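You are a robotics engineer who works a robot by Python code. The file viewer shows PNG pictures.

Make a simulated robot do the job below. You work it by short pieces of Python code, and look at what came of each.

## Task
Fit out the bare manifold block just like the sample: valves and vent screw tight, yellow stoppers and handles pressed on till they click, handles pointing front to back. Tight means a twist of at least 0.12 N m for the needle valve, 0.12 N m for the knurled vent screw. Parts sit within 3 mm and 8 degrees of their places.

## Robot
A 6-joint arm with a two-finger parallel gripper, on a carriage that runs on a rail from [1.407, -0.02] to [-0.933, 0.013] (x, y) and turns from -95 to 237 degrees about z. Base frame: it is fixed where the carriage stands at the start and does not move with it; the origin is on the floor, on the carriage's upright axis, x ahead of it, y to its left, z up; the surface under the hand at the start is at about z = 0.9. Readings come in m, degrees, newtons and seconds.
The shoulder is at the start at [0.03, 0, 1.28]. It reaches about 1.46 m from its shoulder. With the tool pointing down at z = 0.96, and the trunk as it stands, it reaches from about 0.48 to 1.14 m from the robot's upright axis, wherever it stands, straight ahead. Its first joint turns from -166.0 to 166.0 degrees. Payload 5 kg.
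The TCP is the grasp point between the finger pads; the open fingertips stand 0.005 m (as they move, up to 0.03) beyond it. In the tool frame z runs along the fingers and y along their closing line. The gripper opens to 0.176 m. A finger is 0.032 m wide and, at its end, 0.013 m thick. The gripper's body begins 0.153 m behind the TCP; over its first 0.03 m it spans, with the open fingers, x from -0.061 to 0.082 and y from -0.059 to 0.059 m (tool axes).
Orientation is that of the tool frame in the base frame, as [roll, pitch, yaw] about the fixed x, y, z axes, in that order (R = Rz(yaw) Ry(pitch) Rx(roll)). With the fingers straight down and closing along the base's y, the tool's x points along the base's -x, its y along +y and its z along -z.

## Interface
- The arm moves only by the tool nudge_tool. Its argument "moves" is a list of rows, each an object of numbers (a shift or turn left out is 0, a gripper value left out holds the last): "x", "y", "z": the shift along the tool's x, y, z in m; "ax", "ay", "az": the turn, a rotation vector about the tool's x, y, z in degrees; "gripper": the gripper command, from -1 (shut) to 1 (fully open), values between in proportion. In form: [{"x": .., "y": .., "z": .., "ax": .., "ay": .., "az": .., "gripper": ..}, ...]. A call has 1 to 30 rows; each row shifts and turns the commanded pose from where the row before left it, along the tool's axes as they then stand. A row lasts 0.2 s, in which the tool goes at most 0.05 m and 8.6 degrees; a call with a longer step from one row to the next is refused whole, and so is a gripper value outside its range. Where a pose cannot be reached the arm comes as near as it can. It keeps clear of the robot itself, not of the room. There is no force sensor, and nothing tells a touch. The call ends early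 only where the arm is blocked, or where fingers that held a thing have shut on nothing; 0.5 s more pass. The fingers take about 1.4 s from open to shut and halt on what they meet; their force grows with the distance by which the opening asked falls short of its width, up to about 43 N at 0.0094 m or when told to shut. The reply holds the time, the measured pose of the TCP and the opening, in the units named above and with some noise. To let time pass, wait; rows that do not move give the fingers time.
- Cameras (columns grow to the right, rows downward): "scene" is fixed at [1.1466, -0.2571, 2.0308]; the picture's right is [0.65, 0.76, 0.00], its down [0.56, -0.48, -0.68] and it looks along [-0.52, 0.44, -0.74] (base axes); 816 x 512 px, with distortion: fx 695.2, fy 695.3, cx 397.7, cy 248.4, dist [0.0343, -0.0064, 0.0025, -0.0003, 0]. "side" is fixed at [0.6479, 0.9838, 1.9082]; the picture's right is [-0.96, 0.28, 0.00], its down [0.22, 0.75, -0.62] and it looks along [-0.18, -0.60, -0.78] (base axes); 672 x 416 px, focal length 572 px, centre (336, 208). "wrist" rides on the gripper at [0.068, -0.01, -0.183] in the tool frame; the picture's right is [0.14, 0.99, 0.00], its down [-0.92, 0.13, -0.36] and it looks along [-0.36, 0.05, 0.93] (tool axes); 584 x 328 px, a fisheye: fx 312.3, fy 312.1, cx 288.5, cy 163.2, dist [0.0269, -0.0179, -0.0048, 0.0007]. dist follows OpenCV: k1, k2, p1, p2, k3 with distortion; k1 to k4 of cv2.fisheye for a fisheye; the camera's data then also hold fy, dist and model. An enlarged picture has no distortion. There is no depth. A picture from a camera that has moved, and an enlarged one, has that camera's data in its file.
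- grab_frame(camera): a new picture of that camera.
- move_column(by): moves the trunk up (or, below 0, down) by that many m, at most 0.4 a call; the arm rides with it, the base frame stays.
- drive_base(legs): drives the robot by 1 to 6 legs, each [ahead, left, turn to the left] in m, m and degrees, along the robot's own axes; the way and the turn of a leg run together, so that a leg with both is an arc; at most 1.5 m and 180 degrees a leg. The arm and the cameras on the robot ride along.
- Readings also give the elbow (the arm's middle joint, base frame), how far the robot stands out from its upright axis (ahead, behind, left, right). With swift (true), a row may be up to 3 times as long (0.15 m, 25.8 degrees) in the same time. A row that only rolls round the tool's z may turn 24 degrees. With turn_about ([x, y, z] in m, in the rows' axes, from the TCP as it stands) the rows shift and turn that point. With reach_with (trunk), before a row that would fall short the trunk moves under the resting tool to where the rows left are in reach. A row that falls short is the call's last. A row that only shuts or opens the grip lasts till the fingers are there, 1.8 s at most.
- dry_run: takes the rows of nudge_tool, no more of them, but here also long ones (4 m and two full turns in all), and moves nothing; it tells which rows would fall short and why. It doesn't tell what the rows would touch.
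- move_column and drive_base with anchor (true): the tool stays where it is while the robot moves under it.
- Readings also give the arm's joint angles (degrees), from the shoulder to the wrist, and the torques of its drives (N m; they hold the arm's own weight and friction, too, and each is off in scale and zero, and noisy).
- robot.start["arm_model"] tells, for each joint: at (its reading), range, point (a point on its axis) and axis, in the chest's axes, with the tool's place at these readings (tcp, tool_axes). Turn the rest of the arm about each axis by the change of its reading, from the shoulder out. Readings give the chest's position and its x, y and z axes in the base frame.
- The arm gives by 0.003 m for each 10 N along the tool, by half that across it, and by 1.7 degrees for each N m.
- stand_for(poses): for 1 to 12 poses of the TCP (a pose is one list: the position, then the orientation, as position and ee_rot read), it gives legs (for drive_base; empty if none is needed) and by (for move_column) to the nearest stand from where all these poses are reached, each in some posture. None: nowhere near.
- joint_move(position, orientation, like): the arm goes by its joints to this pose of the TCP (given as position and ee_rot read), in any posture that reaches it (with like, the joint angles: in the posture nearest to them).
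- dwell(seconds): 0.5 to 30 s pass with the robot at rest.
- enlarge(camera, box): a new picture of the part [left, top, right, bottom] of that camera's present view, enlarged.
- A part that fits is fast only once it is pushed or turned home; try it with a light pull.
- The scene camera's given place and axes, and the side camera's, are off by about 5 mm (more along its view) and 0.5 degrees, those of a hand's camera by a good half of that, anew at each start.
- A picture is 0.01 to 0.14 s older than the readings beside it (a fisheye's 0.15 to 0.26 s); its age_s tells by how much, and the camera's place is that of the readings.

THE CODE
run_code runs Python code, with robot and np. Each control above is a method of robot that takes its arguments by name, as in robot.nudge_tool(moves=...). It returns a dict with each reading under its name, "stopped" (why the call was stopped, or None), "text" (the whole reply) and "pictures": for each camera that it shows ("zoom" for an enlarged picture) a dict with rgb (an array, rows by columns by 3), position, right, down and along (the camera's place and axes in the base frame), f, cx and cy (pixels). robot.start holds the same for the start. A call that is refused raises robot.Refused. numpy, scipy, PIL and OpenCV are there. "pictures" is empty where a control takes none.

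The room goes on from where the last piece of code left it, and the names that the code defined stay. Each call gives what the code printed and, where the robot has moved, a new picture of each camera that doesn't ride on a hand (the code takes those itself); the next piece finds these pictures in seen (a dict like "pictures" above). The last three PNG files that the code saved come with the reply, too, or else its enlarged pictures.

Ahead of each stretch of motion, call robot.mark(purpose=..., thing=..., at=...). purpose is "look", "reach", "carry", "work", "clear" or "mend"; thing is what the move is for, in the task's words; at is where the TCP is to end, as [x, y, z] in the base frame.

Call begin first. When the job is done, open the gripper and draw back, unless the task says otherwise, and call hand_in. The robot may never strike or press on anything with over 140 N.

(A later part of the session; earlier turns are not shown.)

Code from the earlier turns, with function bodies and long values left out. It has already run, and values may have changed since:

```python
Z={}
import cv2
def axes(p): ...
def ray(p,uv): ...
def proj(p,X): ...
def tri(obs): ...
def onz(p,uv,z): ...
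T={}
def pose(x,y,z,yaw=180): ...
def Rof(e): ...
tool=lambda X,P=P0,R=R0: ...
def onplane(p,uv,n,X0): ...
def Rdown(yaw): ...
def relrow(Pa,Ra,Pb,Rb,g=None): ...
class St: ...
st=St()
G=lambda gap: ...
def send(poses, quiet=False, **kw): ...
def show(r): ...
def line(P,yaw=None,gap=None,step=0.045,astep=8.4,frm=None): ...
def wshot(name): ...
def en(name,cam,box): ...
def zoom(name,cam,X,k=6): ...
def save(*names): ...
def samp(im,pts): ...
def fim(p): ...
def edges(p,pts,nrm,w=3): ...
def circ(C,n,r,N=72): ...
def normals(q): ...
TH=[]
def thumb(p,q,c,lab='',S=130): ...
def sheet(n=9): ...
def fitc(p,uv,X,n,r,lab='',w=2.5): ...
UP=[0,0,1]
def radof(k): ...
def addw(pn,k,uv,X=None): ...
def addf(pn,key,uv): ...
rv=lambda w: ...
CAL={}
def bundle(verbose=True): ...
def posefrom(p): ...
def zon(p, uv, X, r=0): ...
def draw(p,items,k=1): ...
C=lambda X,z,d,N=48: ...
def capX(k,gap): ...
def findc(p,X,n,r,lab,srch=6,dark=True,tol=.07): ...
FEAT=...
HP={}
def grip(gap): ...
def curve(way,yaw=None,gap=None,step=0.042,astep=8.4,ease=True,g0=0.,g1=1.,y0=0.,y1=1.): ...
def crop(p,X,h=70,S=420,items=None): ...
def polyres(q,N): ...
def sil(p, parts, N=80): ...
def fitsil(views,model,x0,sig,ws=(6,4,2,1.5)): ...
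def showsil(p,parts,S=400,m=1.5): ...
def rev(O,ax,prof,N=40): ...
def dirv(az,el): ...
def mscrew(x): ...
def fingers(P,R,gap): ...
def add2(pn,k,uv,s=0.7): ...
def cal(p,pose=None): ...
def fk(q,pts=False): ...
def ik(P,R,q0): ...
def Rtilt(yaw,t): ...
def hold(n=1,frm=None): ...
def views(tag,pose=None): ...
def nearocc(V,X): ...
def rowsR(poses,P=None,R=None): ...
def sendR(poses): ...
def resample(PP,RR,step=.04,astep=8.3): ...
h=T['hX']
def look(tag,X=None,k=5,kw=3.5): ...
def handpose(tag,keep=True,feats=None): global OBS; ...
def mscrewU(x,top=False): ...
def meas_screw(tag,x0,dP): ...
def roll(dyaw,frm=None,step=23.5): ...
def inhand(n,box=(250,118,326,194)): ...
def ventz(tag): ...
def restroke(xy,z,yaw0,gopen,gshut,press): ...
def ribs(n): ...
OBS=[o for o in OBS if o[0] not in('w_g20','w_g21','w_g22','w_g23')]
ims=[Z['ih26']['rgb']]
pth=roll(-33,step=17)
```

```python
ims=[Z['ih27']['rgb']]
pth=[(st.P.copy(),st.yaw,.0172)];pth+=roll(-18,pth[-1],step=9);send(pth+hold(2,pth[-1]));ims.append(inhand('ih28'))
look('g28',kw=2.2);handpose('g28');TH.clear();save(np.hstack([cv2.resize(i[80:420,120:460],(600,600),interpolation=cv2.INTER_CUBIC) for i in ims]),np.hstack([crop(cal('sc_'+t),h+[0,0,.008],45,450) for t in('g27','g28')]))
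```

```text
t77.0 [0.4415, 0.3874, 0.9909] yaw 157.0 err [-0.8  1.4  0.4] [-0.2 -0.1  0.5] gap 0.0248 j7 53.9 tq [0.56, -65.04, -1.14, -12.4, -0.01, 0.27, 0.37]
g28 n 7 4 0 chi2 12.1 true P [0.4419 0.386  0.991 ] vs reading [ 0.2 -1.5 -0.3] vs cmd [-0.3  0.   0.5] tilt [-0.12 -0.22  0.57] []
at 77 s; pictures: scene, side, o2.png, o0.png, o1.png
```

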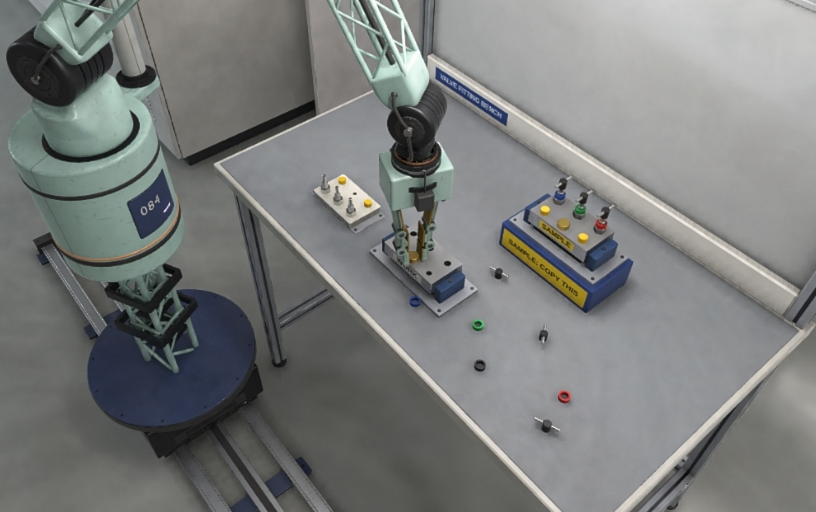

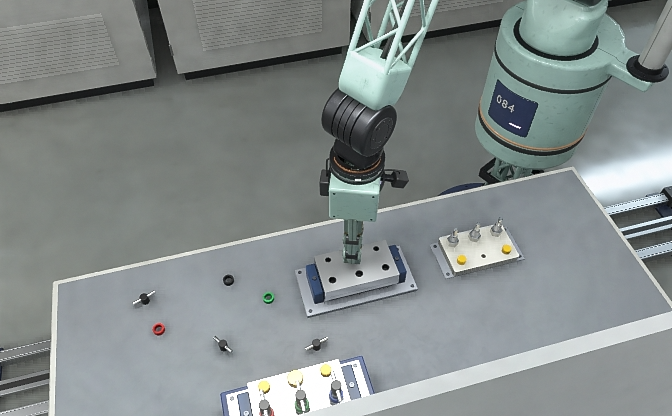

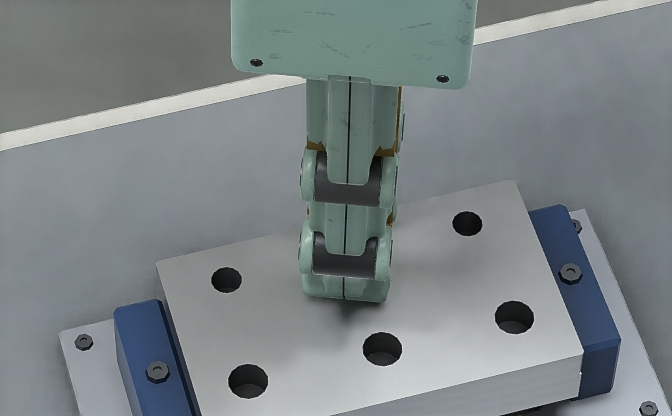

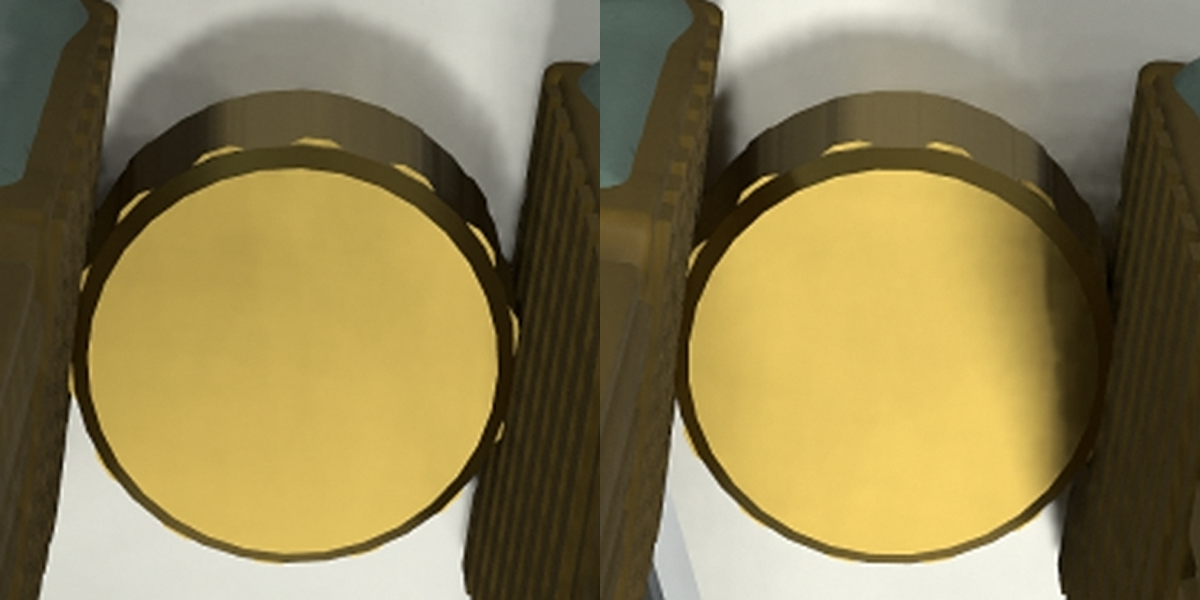

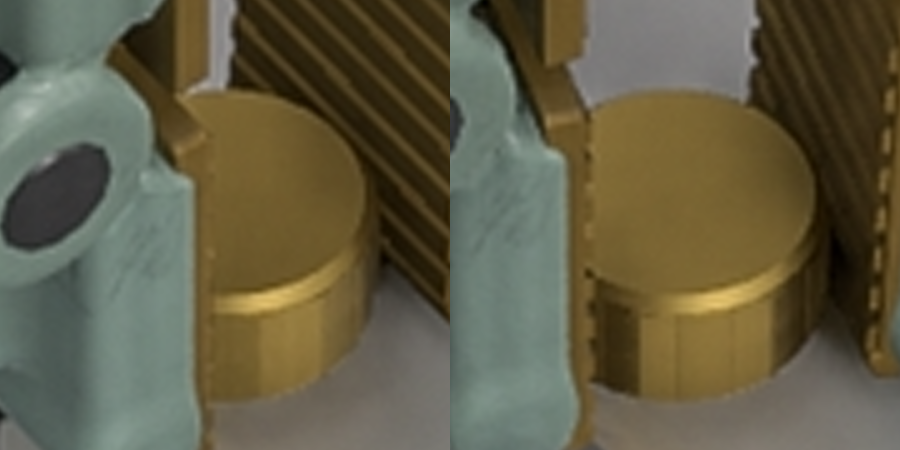

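```python
OBS=[o for o in OBS if o[0] not in('w_g27',)]
def hexp(O,ph,prof): 
    t=np.radians(ph+30+60*np.arange(6));return np.vstack([np.c_[O[0]+af/np.sqrt(3)*np.cos(t),O[1]+af/np.sqrt(3)*np.sin(t),O[2]-s+0*t] for s,af in prof])
DN=np.array([0,0,-1.])
def mvalve(x,dims=None):
    O=x[:3];af,s1,s2,s3=x[4:8] if dims is None else dims
    return [rev(O,DN,[(0,.003),(.001,.004),(s1,.004)],24),rev(O,DN,[(s1,.0055),(s1+.0015,.007),(s2,.007)],32),hexp(O,x[3],[(s2,af-.002),(s2+.001,af),(s3-.001,af),(s3,af-.002)])]
HP['g4']=CAL['S'][4][:2];VV=[cal('w_g4',HP['g4']),cal('sc_tray'),cal('sd_tray6')];VP={};ims=[]
for k in('V1','V2','V3'):
    x=fitsil(VV,mvalve,list(T[k+'top'])+[3,.022,.021,.037,.0505],[.0005,.0005,.0005,4,.001,.001,.001,.001],ws=(4,3,2,1.5));VP[k]=x;print(k,x*([1000]*3+[1]+[1000]*4))
    ims.append(np.hstack([showsil(p,mvalve(x),330,1.15) for p in VV]))
save(np.vstack(ims))
```

```text
V1 [122.4885 393.6299 967.6783  -1.2977  21.8604  20.9109  36.3847  50.1327]
V2 [172.5374 392.9128 967.3567   4.8647  20.85    20.5038  36.3771  50.5837]
V3 [222.5928 392.1681 967.4844  -1.1275  21.8815  20.5671  36.245   49.9236]
at 77 s; pictures: o0.png
```

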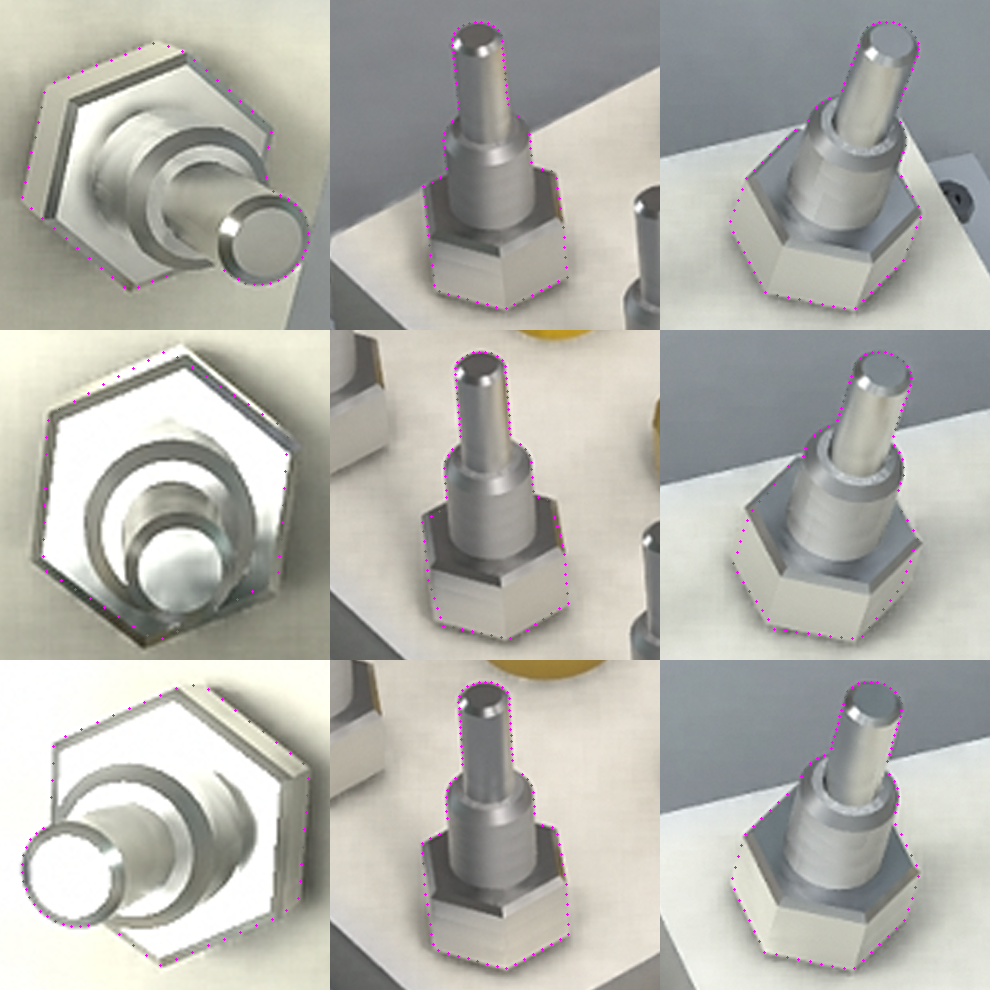

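```python
Pn=st.P+[0,0,.003];send([(Pn,st.yaw,st.gap)]*2)
v=T['V3top'];robot.mark(purpose='reach',thing='needle valve',at=[float(v[0]),float(v[1]),0.9513])
Pn=st.P+[0,0,-.002];send([(Pn,st.yaw,st.gap),(Pn,st.yaw,.033)],quiet=True)
pth=curve([[h[0],h[1],1.008],[0.40,0.387,1.025],[0.26,0.391,1.025],[v[0],v[1]+.0004,1.005],[v[0],v[1]+.0004,0.9515]],yaw=329,y0=.0,y1=.82,astep=8.5)
send(pth+hold(2,pth[-1]))
look('v1',kw=2.4);P,R=handpose('v1');TH.clear();print('valve in tool',(v-[0,0,.043]-P)@R*1000)
```

```text
t77.5 [0.4415, 0.3874, 0.9909] yaw 157.0 err [-0.8  1.4 -2.6] [-0.2 -0.1  0.5] gap 0.0248 j7 54.0 tq [1.3, -69.65, -0.93, -13.1, -0.18, 0.47, 0.28]
t83.9 [0.2221, 0.3945, 0.951] yaw 329.0 err [-0.5  1.9 -0.5] [-0.1 -0.1  0. ] gap 0.0325 j7 -105.5 tq [0.73, -55.76, -0.82, -5.06, -0.06, 0.26, -0.01]
v1 n 6 4 0 chi2 2.6 true P [0.2225 0.3933 0.9514] vs reading [ 0.5 -0.1  0.3] vs cmd [-0.1  0.8 -0.1] tilt [-0.11  0.07 -0.03] []
valve in tool [ 0.7181  0.8735 26.9021]
at 84 s; pictures: scene, side, o0.png, o1.png, o2.png
```

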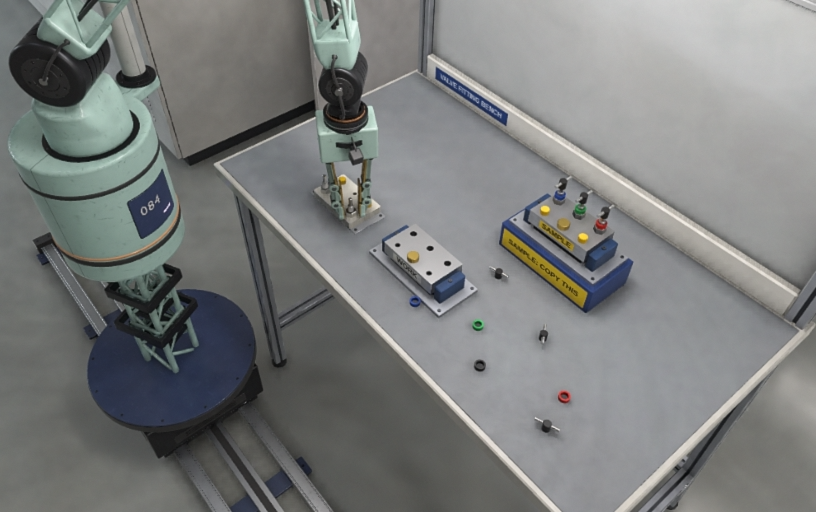

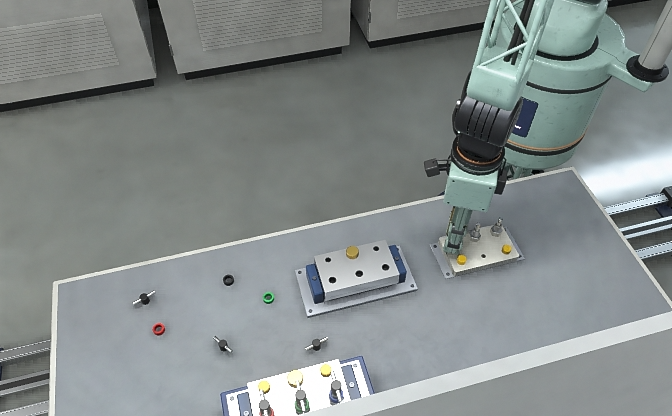

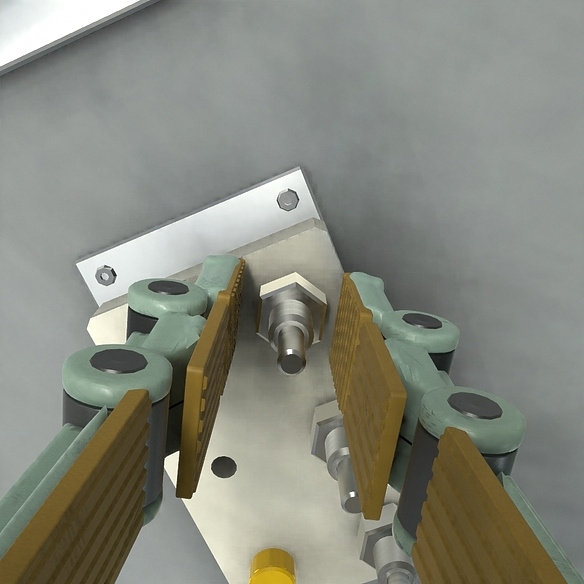

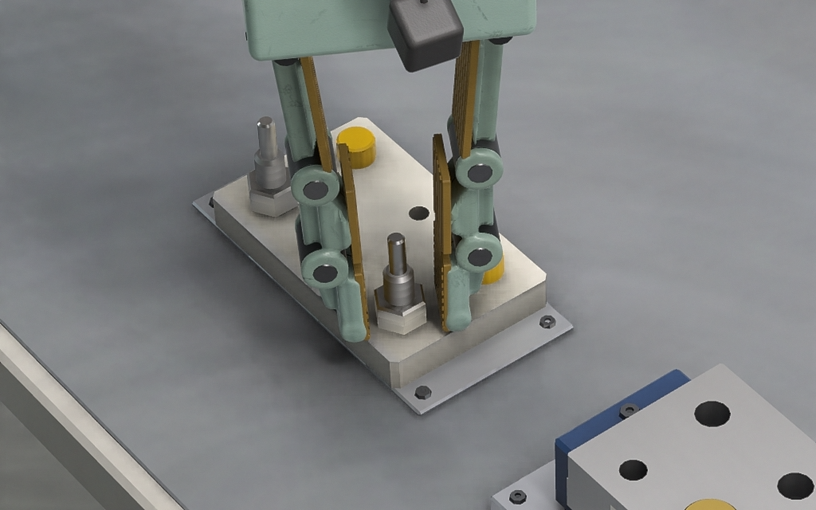

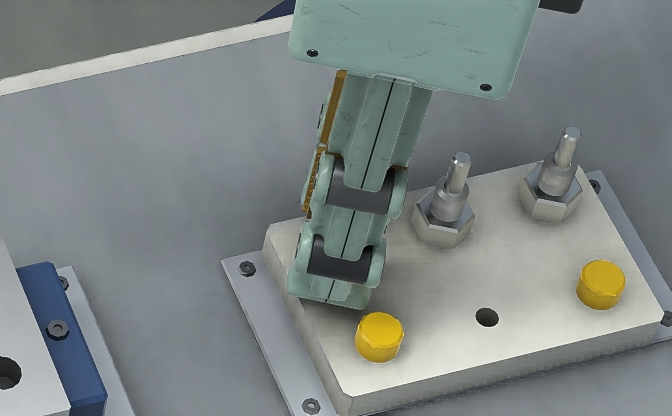

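```python
VD=(.0219,.0206,.0363,.050)
def valve_in_hand(tag,z0):
    # pose of the held valve from the wrist picture, in a frame where the tool points straight down
    p=cal('w_'+tag,(np.zeros(3),Rdown(0)))
    def m(x):
        Rr=rv(np.radians([x[4],x[5],0]));c=np.array([x[0],x[1],x[2]-.043]);return [(q-c)@Rr.T+c for q in mvalve(x,VD)]
    x=fitsil([p],m,[0,0,z0,30,0,0],[.001,.0003,.0001,2,.3,.7],ws=(5,3,2,1.5));return x,showsil(p,m(x),400,1.3)
Pg=st.P+[0.0001,-.0011,0]
send([(Pg,st.yaw,.033),(Pg,st.yaw,0.)]+hold(1,(Pg,st.yaw,0.)));del FEAT['V3top']
look('v2',kw=2.4);P,R=handpose('v2');z0=v[2]-P[2];xa,ia=valve_in_hand('v2',z0);print(xa*[1000,1000,1000,1,1,1])
h=T['hV3'];robot.mark(purpose='carry',thing='needle valve',at=[float(h[0]),float(h[1]),0.997])
pth=line(st.P+[0,0,.03],step=.015);send(pth,quiet=True) if False else None
P_,y_=st.P.copy(),st.yaw;st.P=pth[-1][0];rest=curve([[v[0]+.012,v[1]+.002,1.012],[0.30,0.403,1.03],[0.45,0.425,1.03],[h[0]-.0005,h[1]+.0004,1.014]],yaw=379);st.P=P_
send(pth+rest+hold(2,rest[-1]))
look('v3',kw=2.4);P,R=handpose('v3');TH.clear();xb,ib=valve_in_hand('v3',z0);print(xb*[1000,1000,1000,1,1,1])
save(np.hstack([ia,ib]),'sc_v3','sd_v3')
```

```text
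t85.0 [0.2225, 0.3916, 0.9519] yaw 329.0 err [-0.2  0.1  0.4] [-0.1 -0.1  0. ] gap 0.0221 j7 -105.6 tq [-0.78, -56.84, 0.02, -5.33, -0.16, 0.23, 0.21]
v2 n 4 4 0 chi2 4.9 true P [0.2226 0.3919 0.9516] vs reading [ 0.2  0.4 -0. ] vs cmd [-0.1  0.4  0.1] tilt [-0.02  0.07 -0.01] []
[-0.3874  0.0531 15.9529 29.9338  0.1258  0.6149]
t88.0 [0.4973, 0.4317, 1.0149] yaw 379.0 err [ 0.3 -0.6  0.9] [ 0.2 -0.3  0.1] gap 0.0221 j7 -167.4 tq [0.28, -66.48, 0.05, -16.22, -0.24, 0.45, -0.04]
v3 n 9 4 4 chi2 7.1 true P [0.4978 0.431  1.0152] vs reading [ 0.2 -0.   0.1] vs cmd [ 0.9 -1.3  1.2] tilt [ 0.19 -0.31  0.09] []
[-0.432   0.0014 15.9622 31.2519  0.0935 -0.135 ]
at 88 s; pictures: scene, side, o0.png, o1.png, o2.png
```

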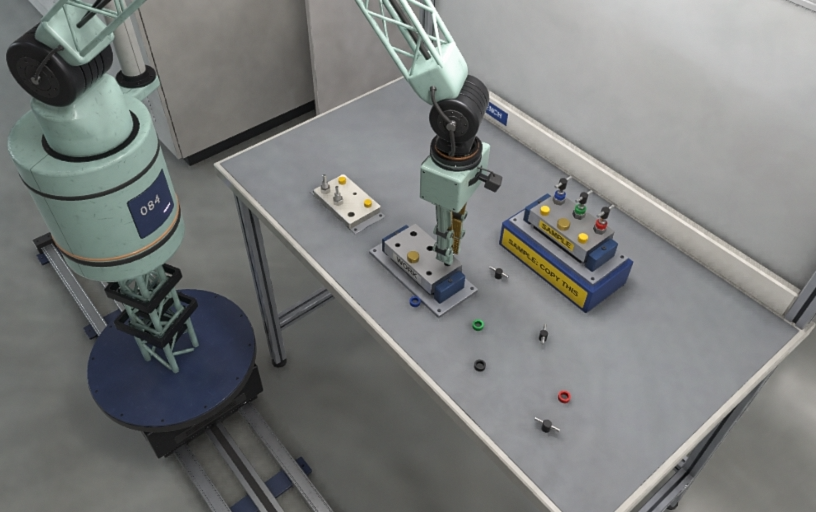

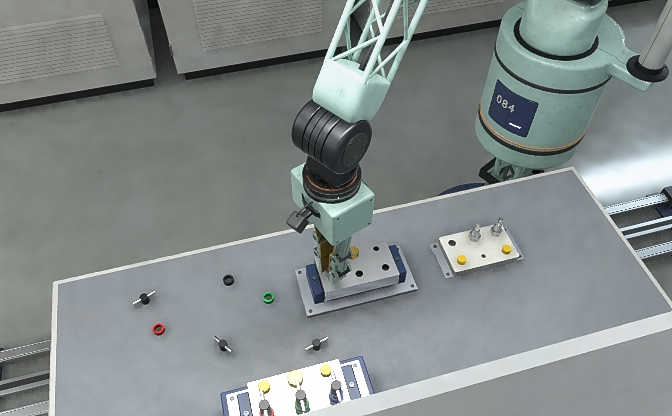

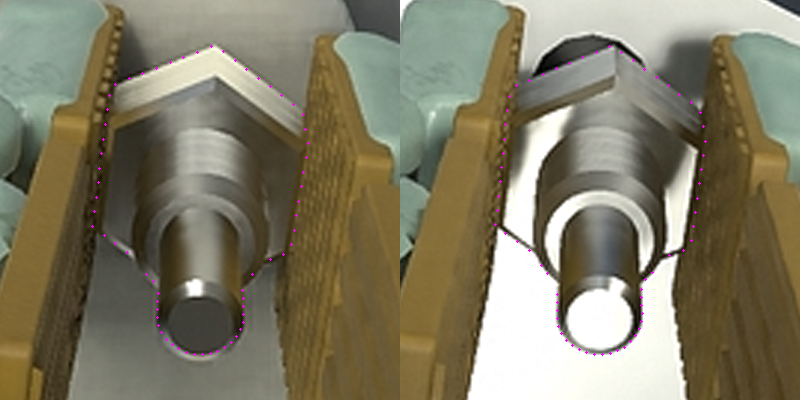

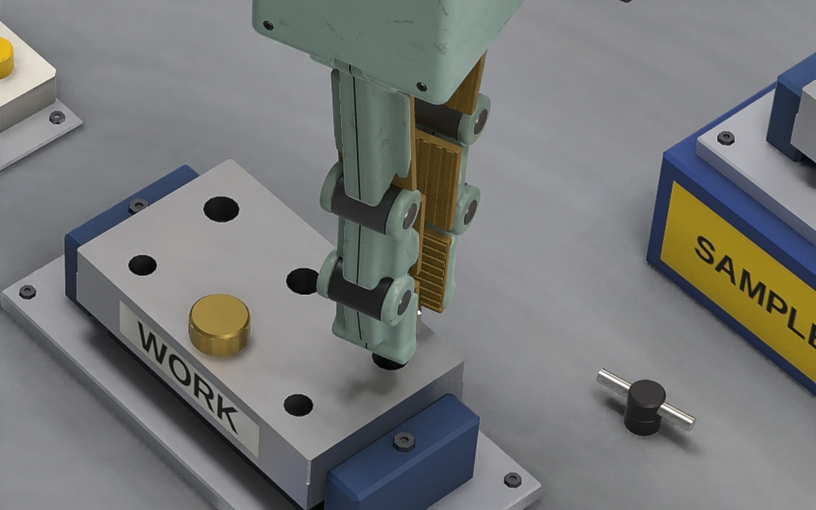

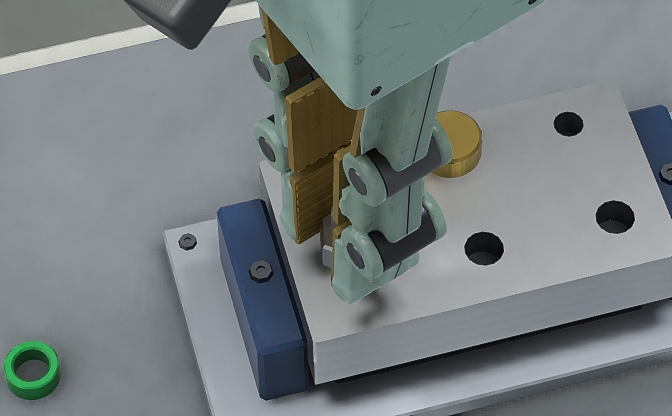

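```python
tipw=P+R@[-.0004,0,.048];d=h-tipw;d[2]=0;print(d*1000)
Pn=st.P+d;del FEAT['hV3']
pth=[(np.array([Pn[0],Pn[1],z]),st.yaw,0.) for z in(1.011,1.006,1.001,0.996)];send(pth+hold(2,pth[-1]))
look('v4',kw=2.4);P,R=handpose('v4');TH.clear();xb,ib=valve_in_hand('v4',z0);print(xb*[1000,1000,1000,1,1,1],'hex above block',(P[2]+z0-.050-h[2])*1000)
save(ib,'sc_v4','sd_v4')
```

```text
[-0.2526  0.9099  0.    ]
t89.2 [0.4977, 0.4333, 0.9976] yaw 379.0 err [1.  0.1 1.6] [ 0.  -0.3 -0. ] gap 0.0221 j7 -167.0 tq [-2.83, -66.45, -0.44, -11.56, 0.85, 0.44, -0.08]
v4 n 8 4 4 chi2 7.8 true P [0.4979 0.432  0.9984] vs reading [ 0.2 -0.4  0.6] vs cmd [ 1.2 -1.2  2.4] tilt [ 0.   -0.29  0.  ] []
[-0.4376  0.0597 15.9584 30.3018 -0.0221  0.8559] hex above block 5.004788784422565
at 89 s; pictures: scene, side, o0.png, o1.png, o2.png
```

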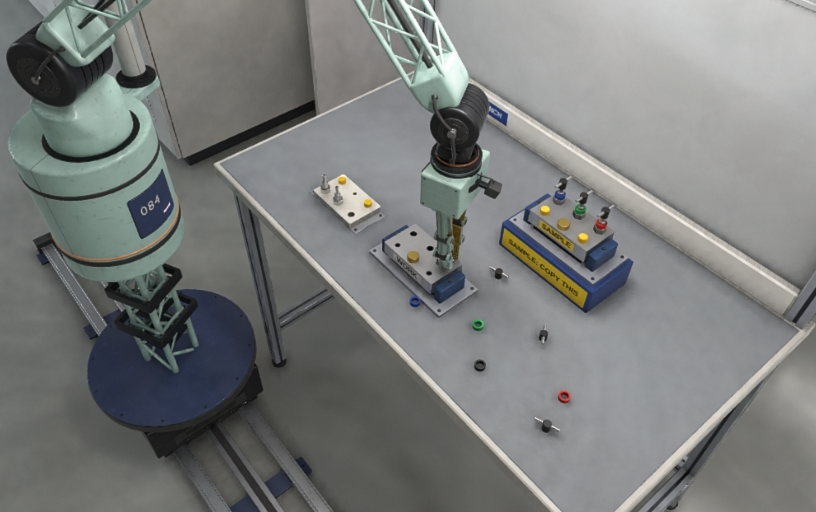

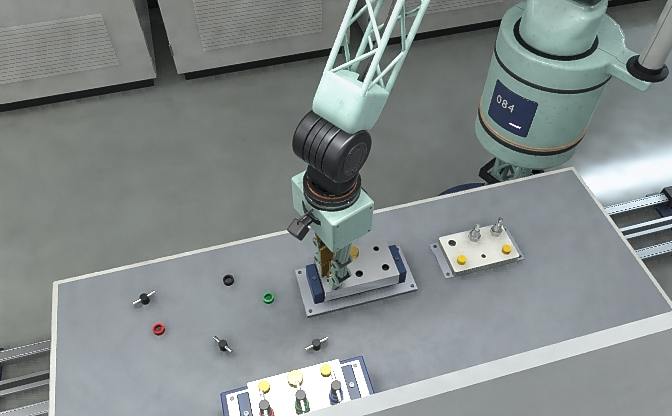

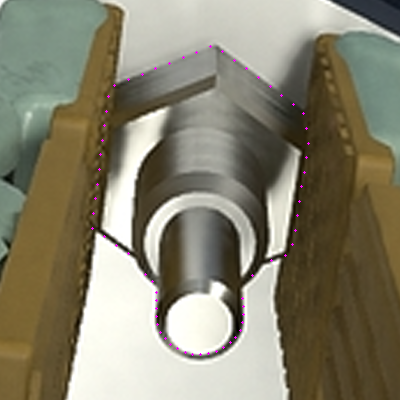

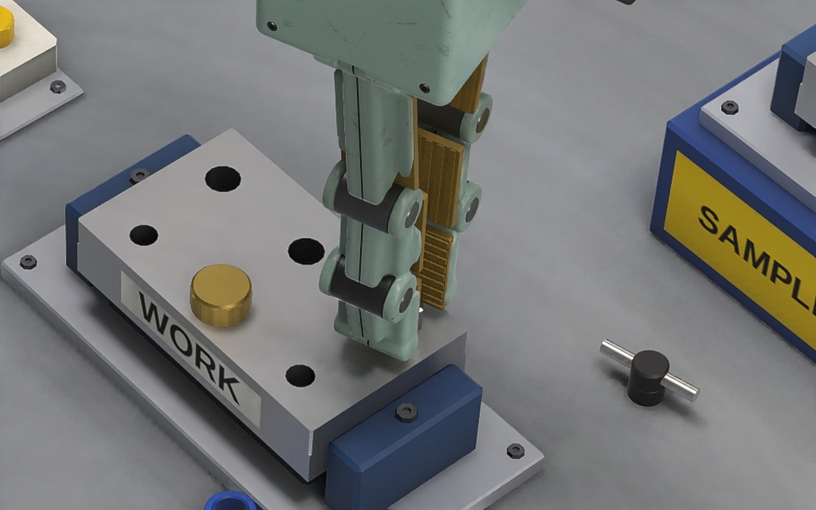

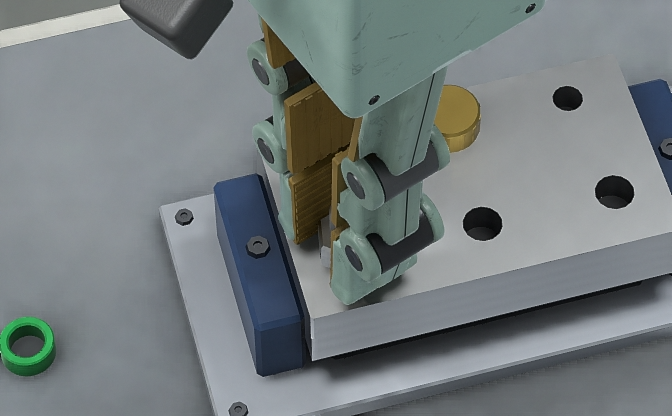

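```python
def valvez(tag,h,zg):
    look(tag,kw=2.4);P,R=handpose(tag);TH.clear();V=nearocc(views(tag),h+[0,0,.04])
    x=fitsil(V[2:],lambda x:mvalve(x,VD),[h[0],h[1],h[2]+.05+zg,st.yaw+30],[.00003,.00003,.003,3],ws=(4,3,2,1.5));print(tag,'hex above block',round((x[2]-h[2]-.05)*1000,2),'phase',round(x[3]-st.yaw-30,1))
    return x,showsil(V[2],mvalve(x,VD),400,1.4)
robot.mark(purpose='work',thing='needle valve',at=[float(h[0]),float(h[1]),0.9935])
pth=line(st.P+[0,0,-.0015],st.yaw-6);pth+=roll(-328,pth[-1]);send(pth+hold(2,pth[-1]))
x,im=valvez('v5',h,.0035);print('by hand',(HP['v5'][0][2]+z0-.05-h[2])*1000);save(im,'w_v5','sd_v5')
```

```text
t93.8 [0.4969, 0.4335, 0.9961] yaw 45.0 err [0.2 0.3 1.6] [-0.1 -0.3 -0. ] gap 0.0221 j7 167.3 tq [-3.7, -67.3, 0.38, -12.88, 1.07, 1.09, -0.02]
v5 n 4 0 4 chi2 7.9 true P [0.4977 0.4323 0.9967] vs reading [ 0.1 -0.9  0.5] vs cmd [ 1.  -1.   2.2] tilt [-0.16 -0.25 -0.02] []
v5 hex above block 3.15 phase -0.0
by hand 3.267391731741953
at 94 s; pictures: scene, side, o0.png, o1.png, o2.png
```

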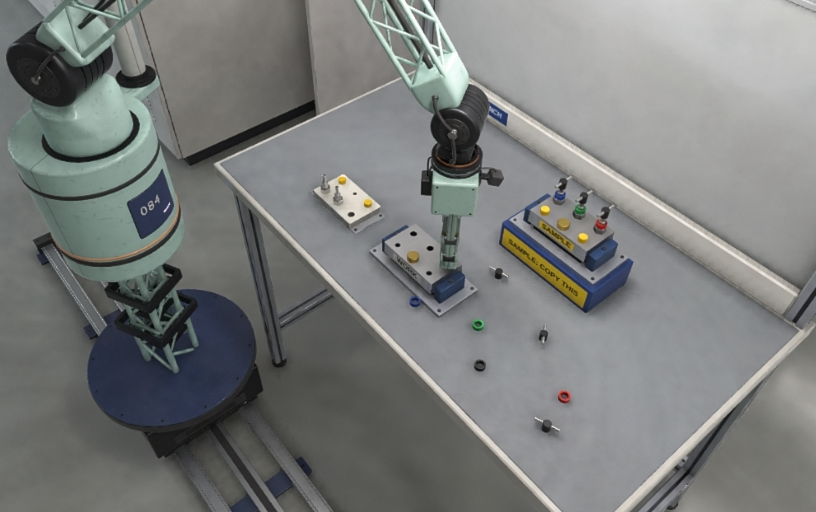

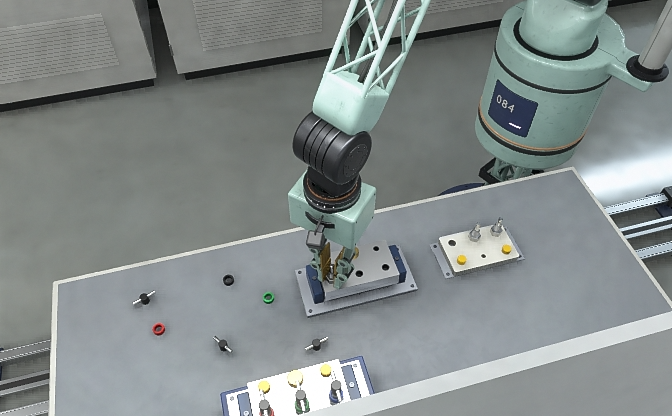

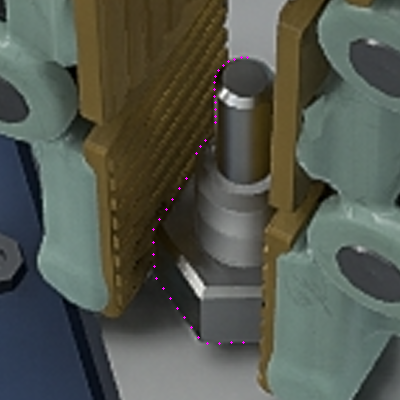

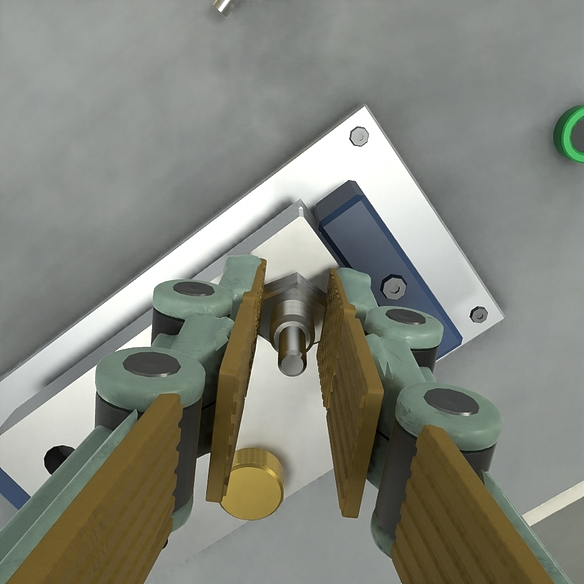

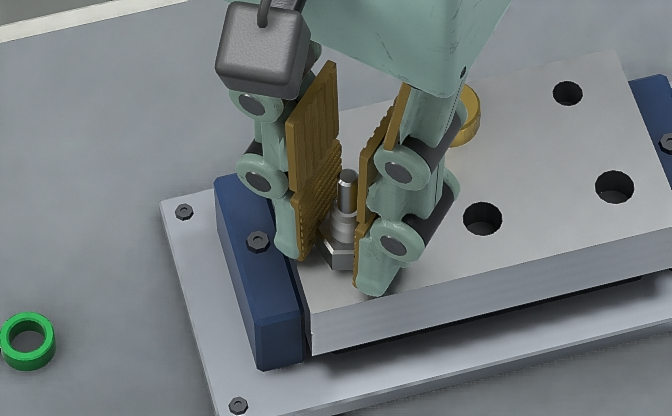

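```python
xy=np.array([h[0]-.0006,h[1]+.0008])
send(restroke(xy,0.9955,345,.033,.0165,.0018))
look('v6',kw=2.4);handpose('v6')
pth=roll(-300);send(pth+hold(2,pth[-1]))
x,im=valvez('v7',h,.0017);print('hand sank',(HP['v6'][0][2]-HP['v7'][0][2])*1000);save(im,'w_v7','sd_v7')
```

```text
t99.5 [0.4964, 0.4336, 0.9962] yaw 345.0 err [-0.5  0.9  2.5] [-0.1  0.   0.2] gap 0.0221 j7 -133.2 tq [0.12, -66.55, -0.92, -13.23, -0.02, 0.12, -0.06]
v6 n 7 4 0 chi2 5.4 true P [0.4968 0.4323 0.9961] vs reading [ 0.5 -0.5  0.1] vs cmd [-0.1 -0.5  2.4] tilt [-0.11  0.01  0.19] []
t103.4 [0.497, 0.4329, 0.9945] yaw 45.0 err [0.1 0.2 0.8] [ 0.1 -0.4  0.1] gap 0.0221 j7 167.0 tq [-1.78, -67.7, 0.01, -13.87, 0.25, 0.39, 0.08]
v7 n 4 0 4 chi2 4.4 true P [0.497  0.4315 0.9947] vs reading [ 0.4 -0.7  0.3] vs cmd [ 0.2 -1.2  1. ] tilt [-0.01 -0.28  0.09] []
v7 hex above block 1.7 phase 0.0
hand sank 1.3679781408159064
at 103 s; pictures: scene, side, o0.png, o1.png, o2.png
```

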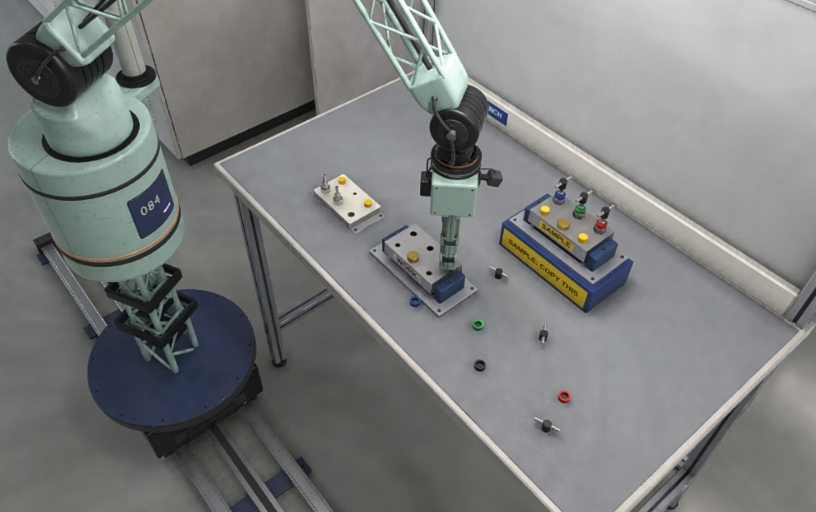

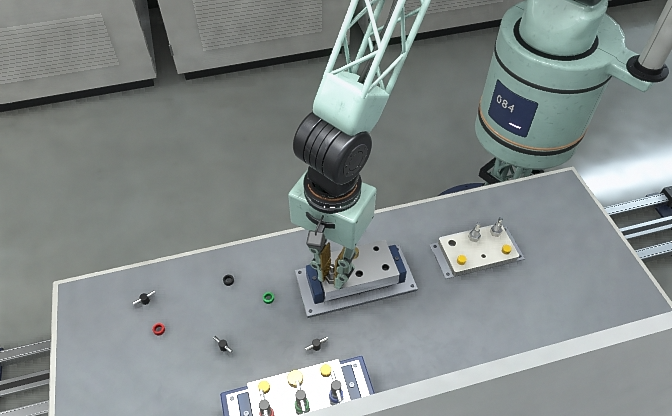

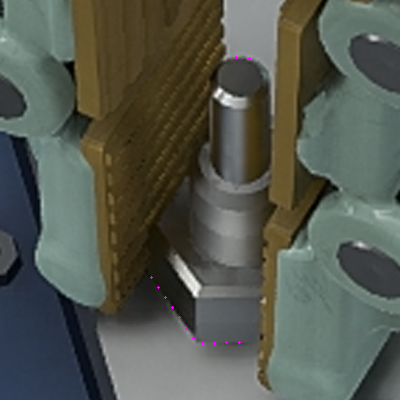

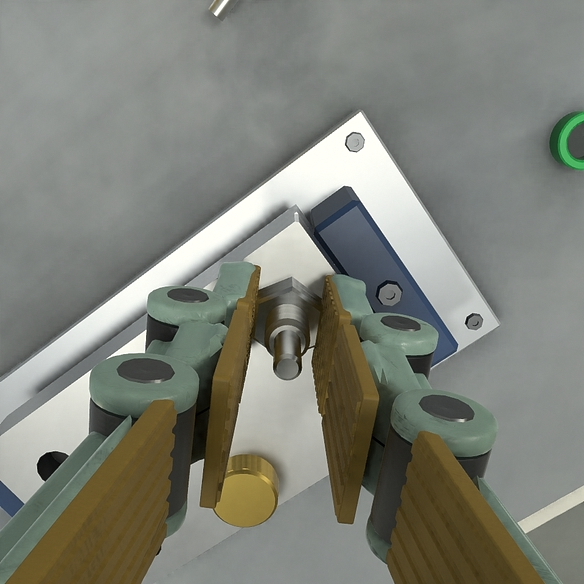

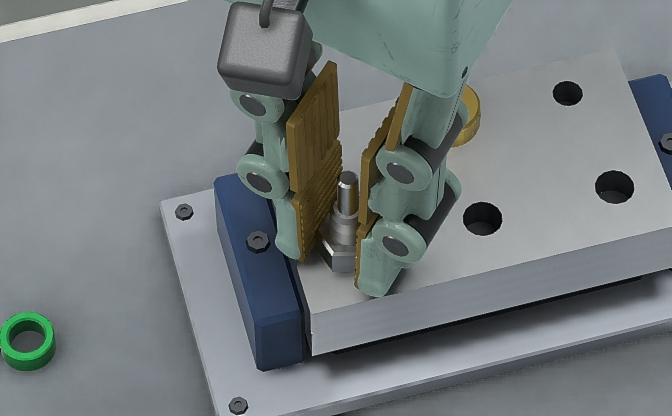

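```python
def stemz(pn,h,zg):
    p=cal(pn);X=np.array([h[0],h[1],h[2]+.05+zg]);c,r=fitc(p,proj(p,X),X,UP,.003,pn,w=2)
    o,d=ray(p,c);z=zon(p,c,h);Y=o+d*(z-o[2])/d[2];return round((z-h[2]-.05)*1000,2),round(np.linalg.norm((Y-h)[:2])*1000,2),round(r*2000,2)
print(stemz('sd_v5',h,.0032),stemz('sd_v7',h,.0018));zoom('sdz','side',h+[0,0,.04],8);print(stemz('sdz',h,.0018))
for k in('V1top','V2top'): print(k,stemz('sd_tray',T[k]-[0,0,.05],0))
save(sheet(5))
```

```text
(np.float64(3.43), np.float64(0.22), np.float64(6.29)) (np.float64(2.06), np.float64(0.11), np.float64(6.18))
(np.float64(2.21), np.float64(0.09), np.float64(6.28))
V1top (np.float64(-0.13), np.float64(0.01), np.float64(5.93))
V2top (np.float64(0.3), np.float64(0.02), np.float64(6.4))
at 103 s; pictures: o0.png
```

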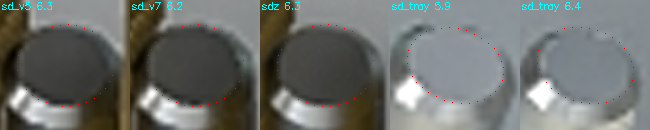

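```python
pth=restroke(xy,0.9942,345,.033,.0165,.0018);pth+=roll(-300,pth[-1]);send(pth[:18],quiet=True);send(pth[18:]+hold(1,pth[-1]))
zoom('sdz','side',h+[0,0,.04],5);print(stemz('sdz',h,.0007));TH.clear()
assert st.r['finger_gap']<0.0225
pth=restroke(xy,0.9930,285,.033,.0165,.0012);pth+=roll(-125,pth[-1]);send(pth)
while st.r['finger_gap']<0.0225 and st.yaw>70:
    send(roll(-24,step=12))
look('v8',kw=3);handpose('v8');TH.clear()
```

```text
t112.6 [0.4959, 0.4317, 0.994] yaw 45.0 err [-1.  -1.   1.6] [-0.1  0.  -0.1] gap 0.0221 j7 167.2 tq [-2.16, -72.26, -0.25, -15.62, 0.43, -0.14, 0.35]
(np.float64(0.9), np.float64(0.29), np.float64(6.33))
t119.2 [0.4983, 0.4329, 0.9934] yaw 160.0 err [1.4 0.2 1.6] [-0.3 -0.3 -0.1] gap 0.0221 j7 52.5 tq [-3.21, -68.2, -1.1, -13.65, 0.84, 0.71, 0.07]
t120.0 [0.4967, 0.4327, 0.9921] yaw 136.0 err [-0.2 -0.   0.3] [-0.1 -0.3  0.4] gap 0.0223 j7 76.0 tq [-2.02, -69.29, -0.37, -14.6, 1.32, 0.86, 0.24]
t121.1 [0.4963, 0.4336, 0.9934] yaw 112.0 err [-0.6  0.9  1.6] [0.2 0.1 0.2] gap 0.0252 j7 99.4 tq [-3.95, -68.04, 0.15, -14.53, -0.56, 0.12, 0.93]
v8 n 9 4 4 chi2 18.5 true P [0.4971 0.4325 0.9927] vs reading [ 0.5 -1.5 -1. ] vs cmd [ 0.3 -0.2  0.9] tilt [ 0.18 -0.    0.18] []
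at 121 s; pictures: scene, side, o0.png, o1.png, o2.png
```

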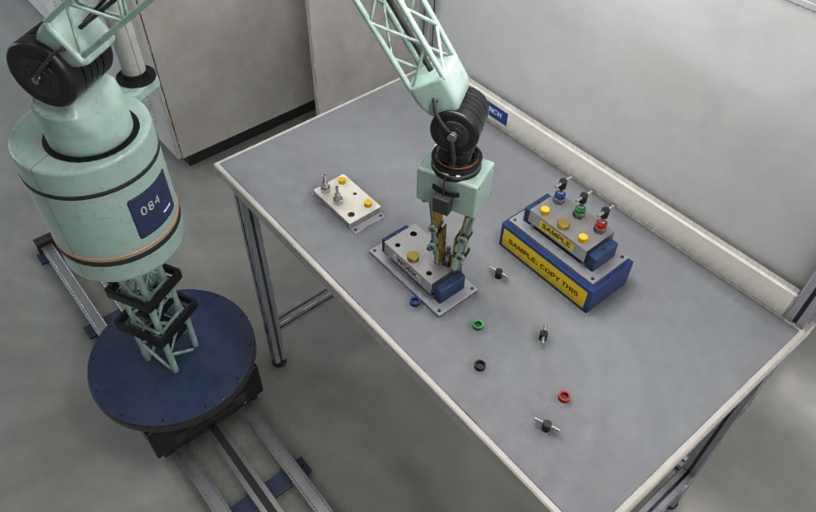

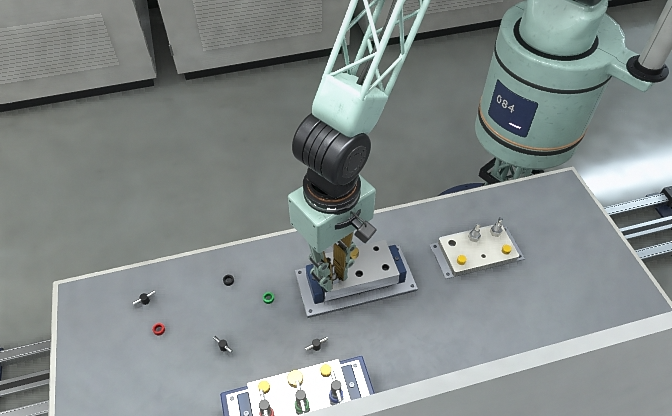

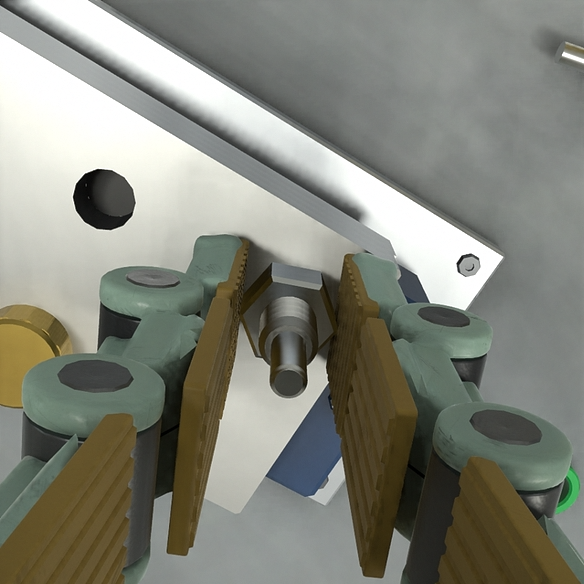

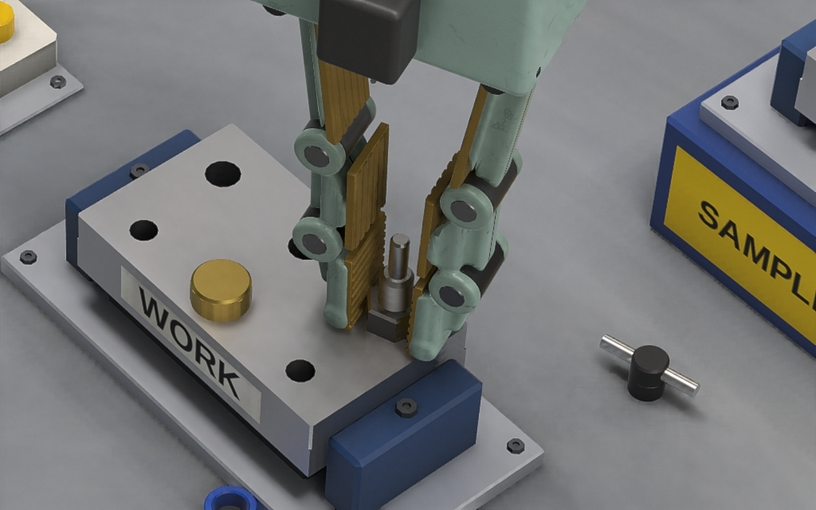

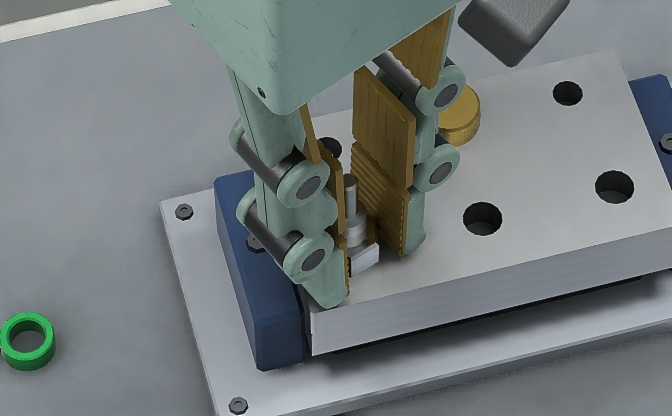

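```python
def pull_release(gopen,up=.003):
    P_=st.P.copy();z_=st.r['position'][2];send([(P_+[0,0,up+.001],st.yaw,st.gap)]*2);print('rose in pull, mm',round((st.r['position'][2]-z_)*1000,1))
    send([(P_+[0,0,.001],st.yaw,st.gap),(P_+[0,0,.001],st.yaw,gopen)],quiet=True)
def reach_valve(v,tag):
    robot.mark(purpose='reach',thing='needle valve',at=[float(v[0]),float(v[1]),0.9513]);a=st.P.copy()
    pth=curve([[a[0],a[1],1.036],[a[0]-.035,a[1]-.004,1.054],[v[0]+.04,v[1]+.004,1.03],[v[0],v[1]-.0003,1.005],[v[0],v[1]-.0003,0.9515]],yaw=329,y0=.12,y1=.85,astep=8.5)
    send(pth+hold(2,pth[-1]))
    look(tag,kw=2.4);P,R=handpose(tag);TH.clear();d=v-[0,0,.043]-(P+R@[0,0,.027]);print('valve - grip point',d*1000);return d
pull_release(.033)
v=T['V2top'];d=reach_valve(v,'v9')
```

```text
t121.5 [0.4963, 0.4337, 0.9934] yaw 112.0 err [-0.6  1.  -2.4] [0.1 0.1 0.1] gap 0.0252 j7 99.6 tq [-0.09, -75.46, -0.95, -15.61, 0.01, 0.5, 0.37]
rose in pull, mm 0.0
t128.7 [0.1723, 0.394, 0.9974] yaw 329.0 err [-0.2  1.4  1.8] [-0.1 -0.  -0.1] gap 0.0335 j7 -100.7 tq [-1.84, -50.19, -0.18, -6.91, -0.03, 0.1, -0.02]
t130.1 [0.1735, 0.3931, 0.9519] yaw 329.0 err [1.  0.5 0.4] [-0.1 -0.  -0.2] gap 0.0335 j7 -98.7 tq [-0.06, -54.93, 0.13, -4.3, -0.1, 0.19, -0.08]
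v9 n 6 4 0 chi2 6.4 true P [0.1728 0.3919 0.9524] vs reading [-0.2 -0.4  0.4] vs cmd [ 0.3 -0.7  0.9] tilt [-0.12 -0.02 -0.22] []
valve - grip point [-0.3269  1.0498 -0.8443]
at 130 s; pictures: scene, side, o0.png, o1.png, o2.png
```

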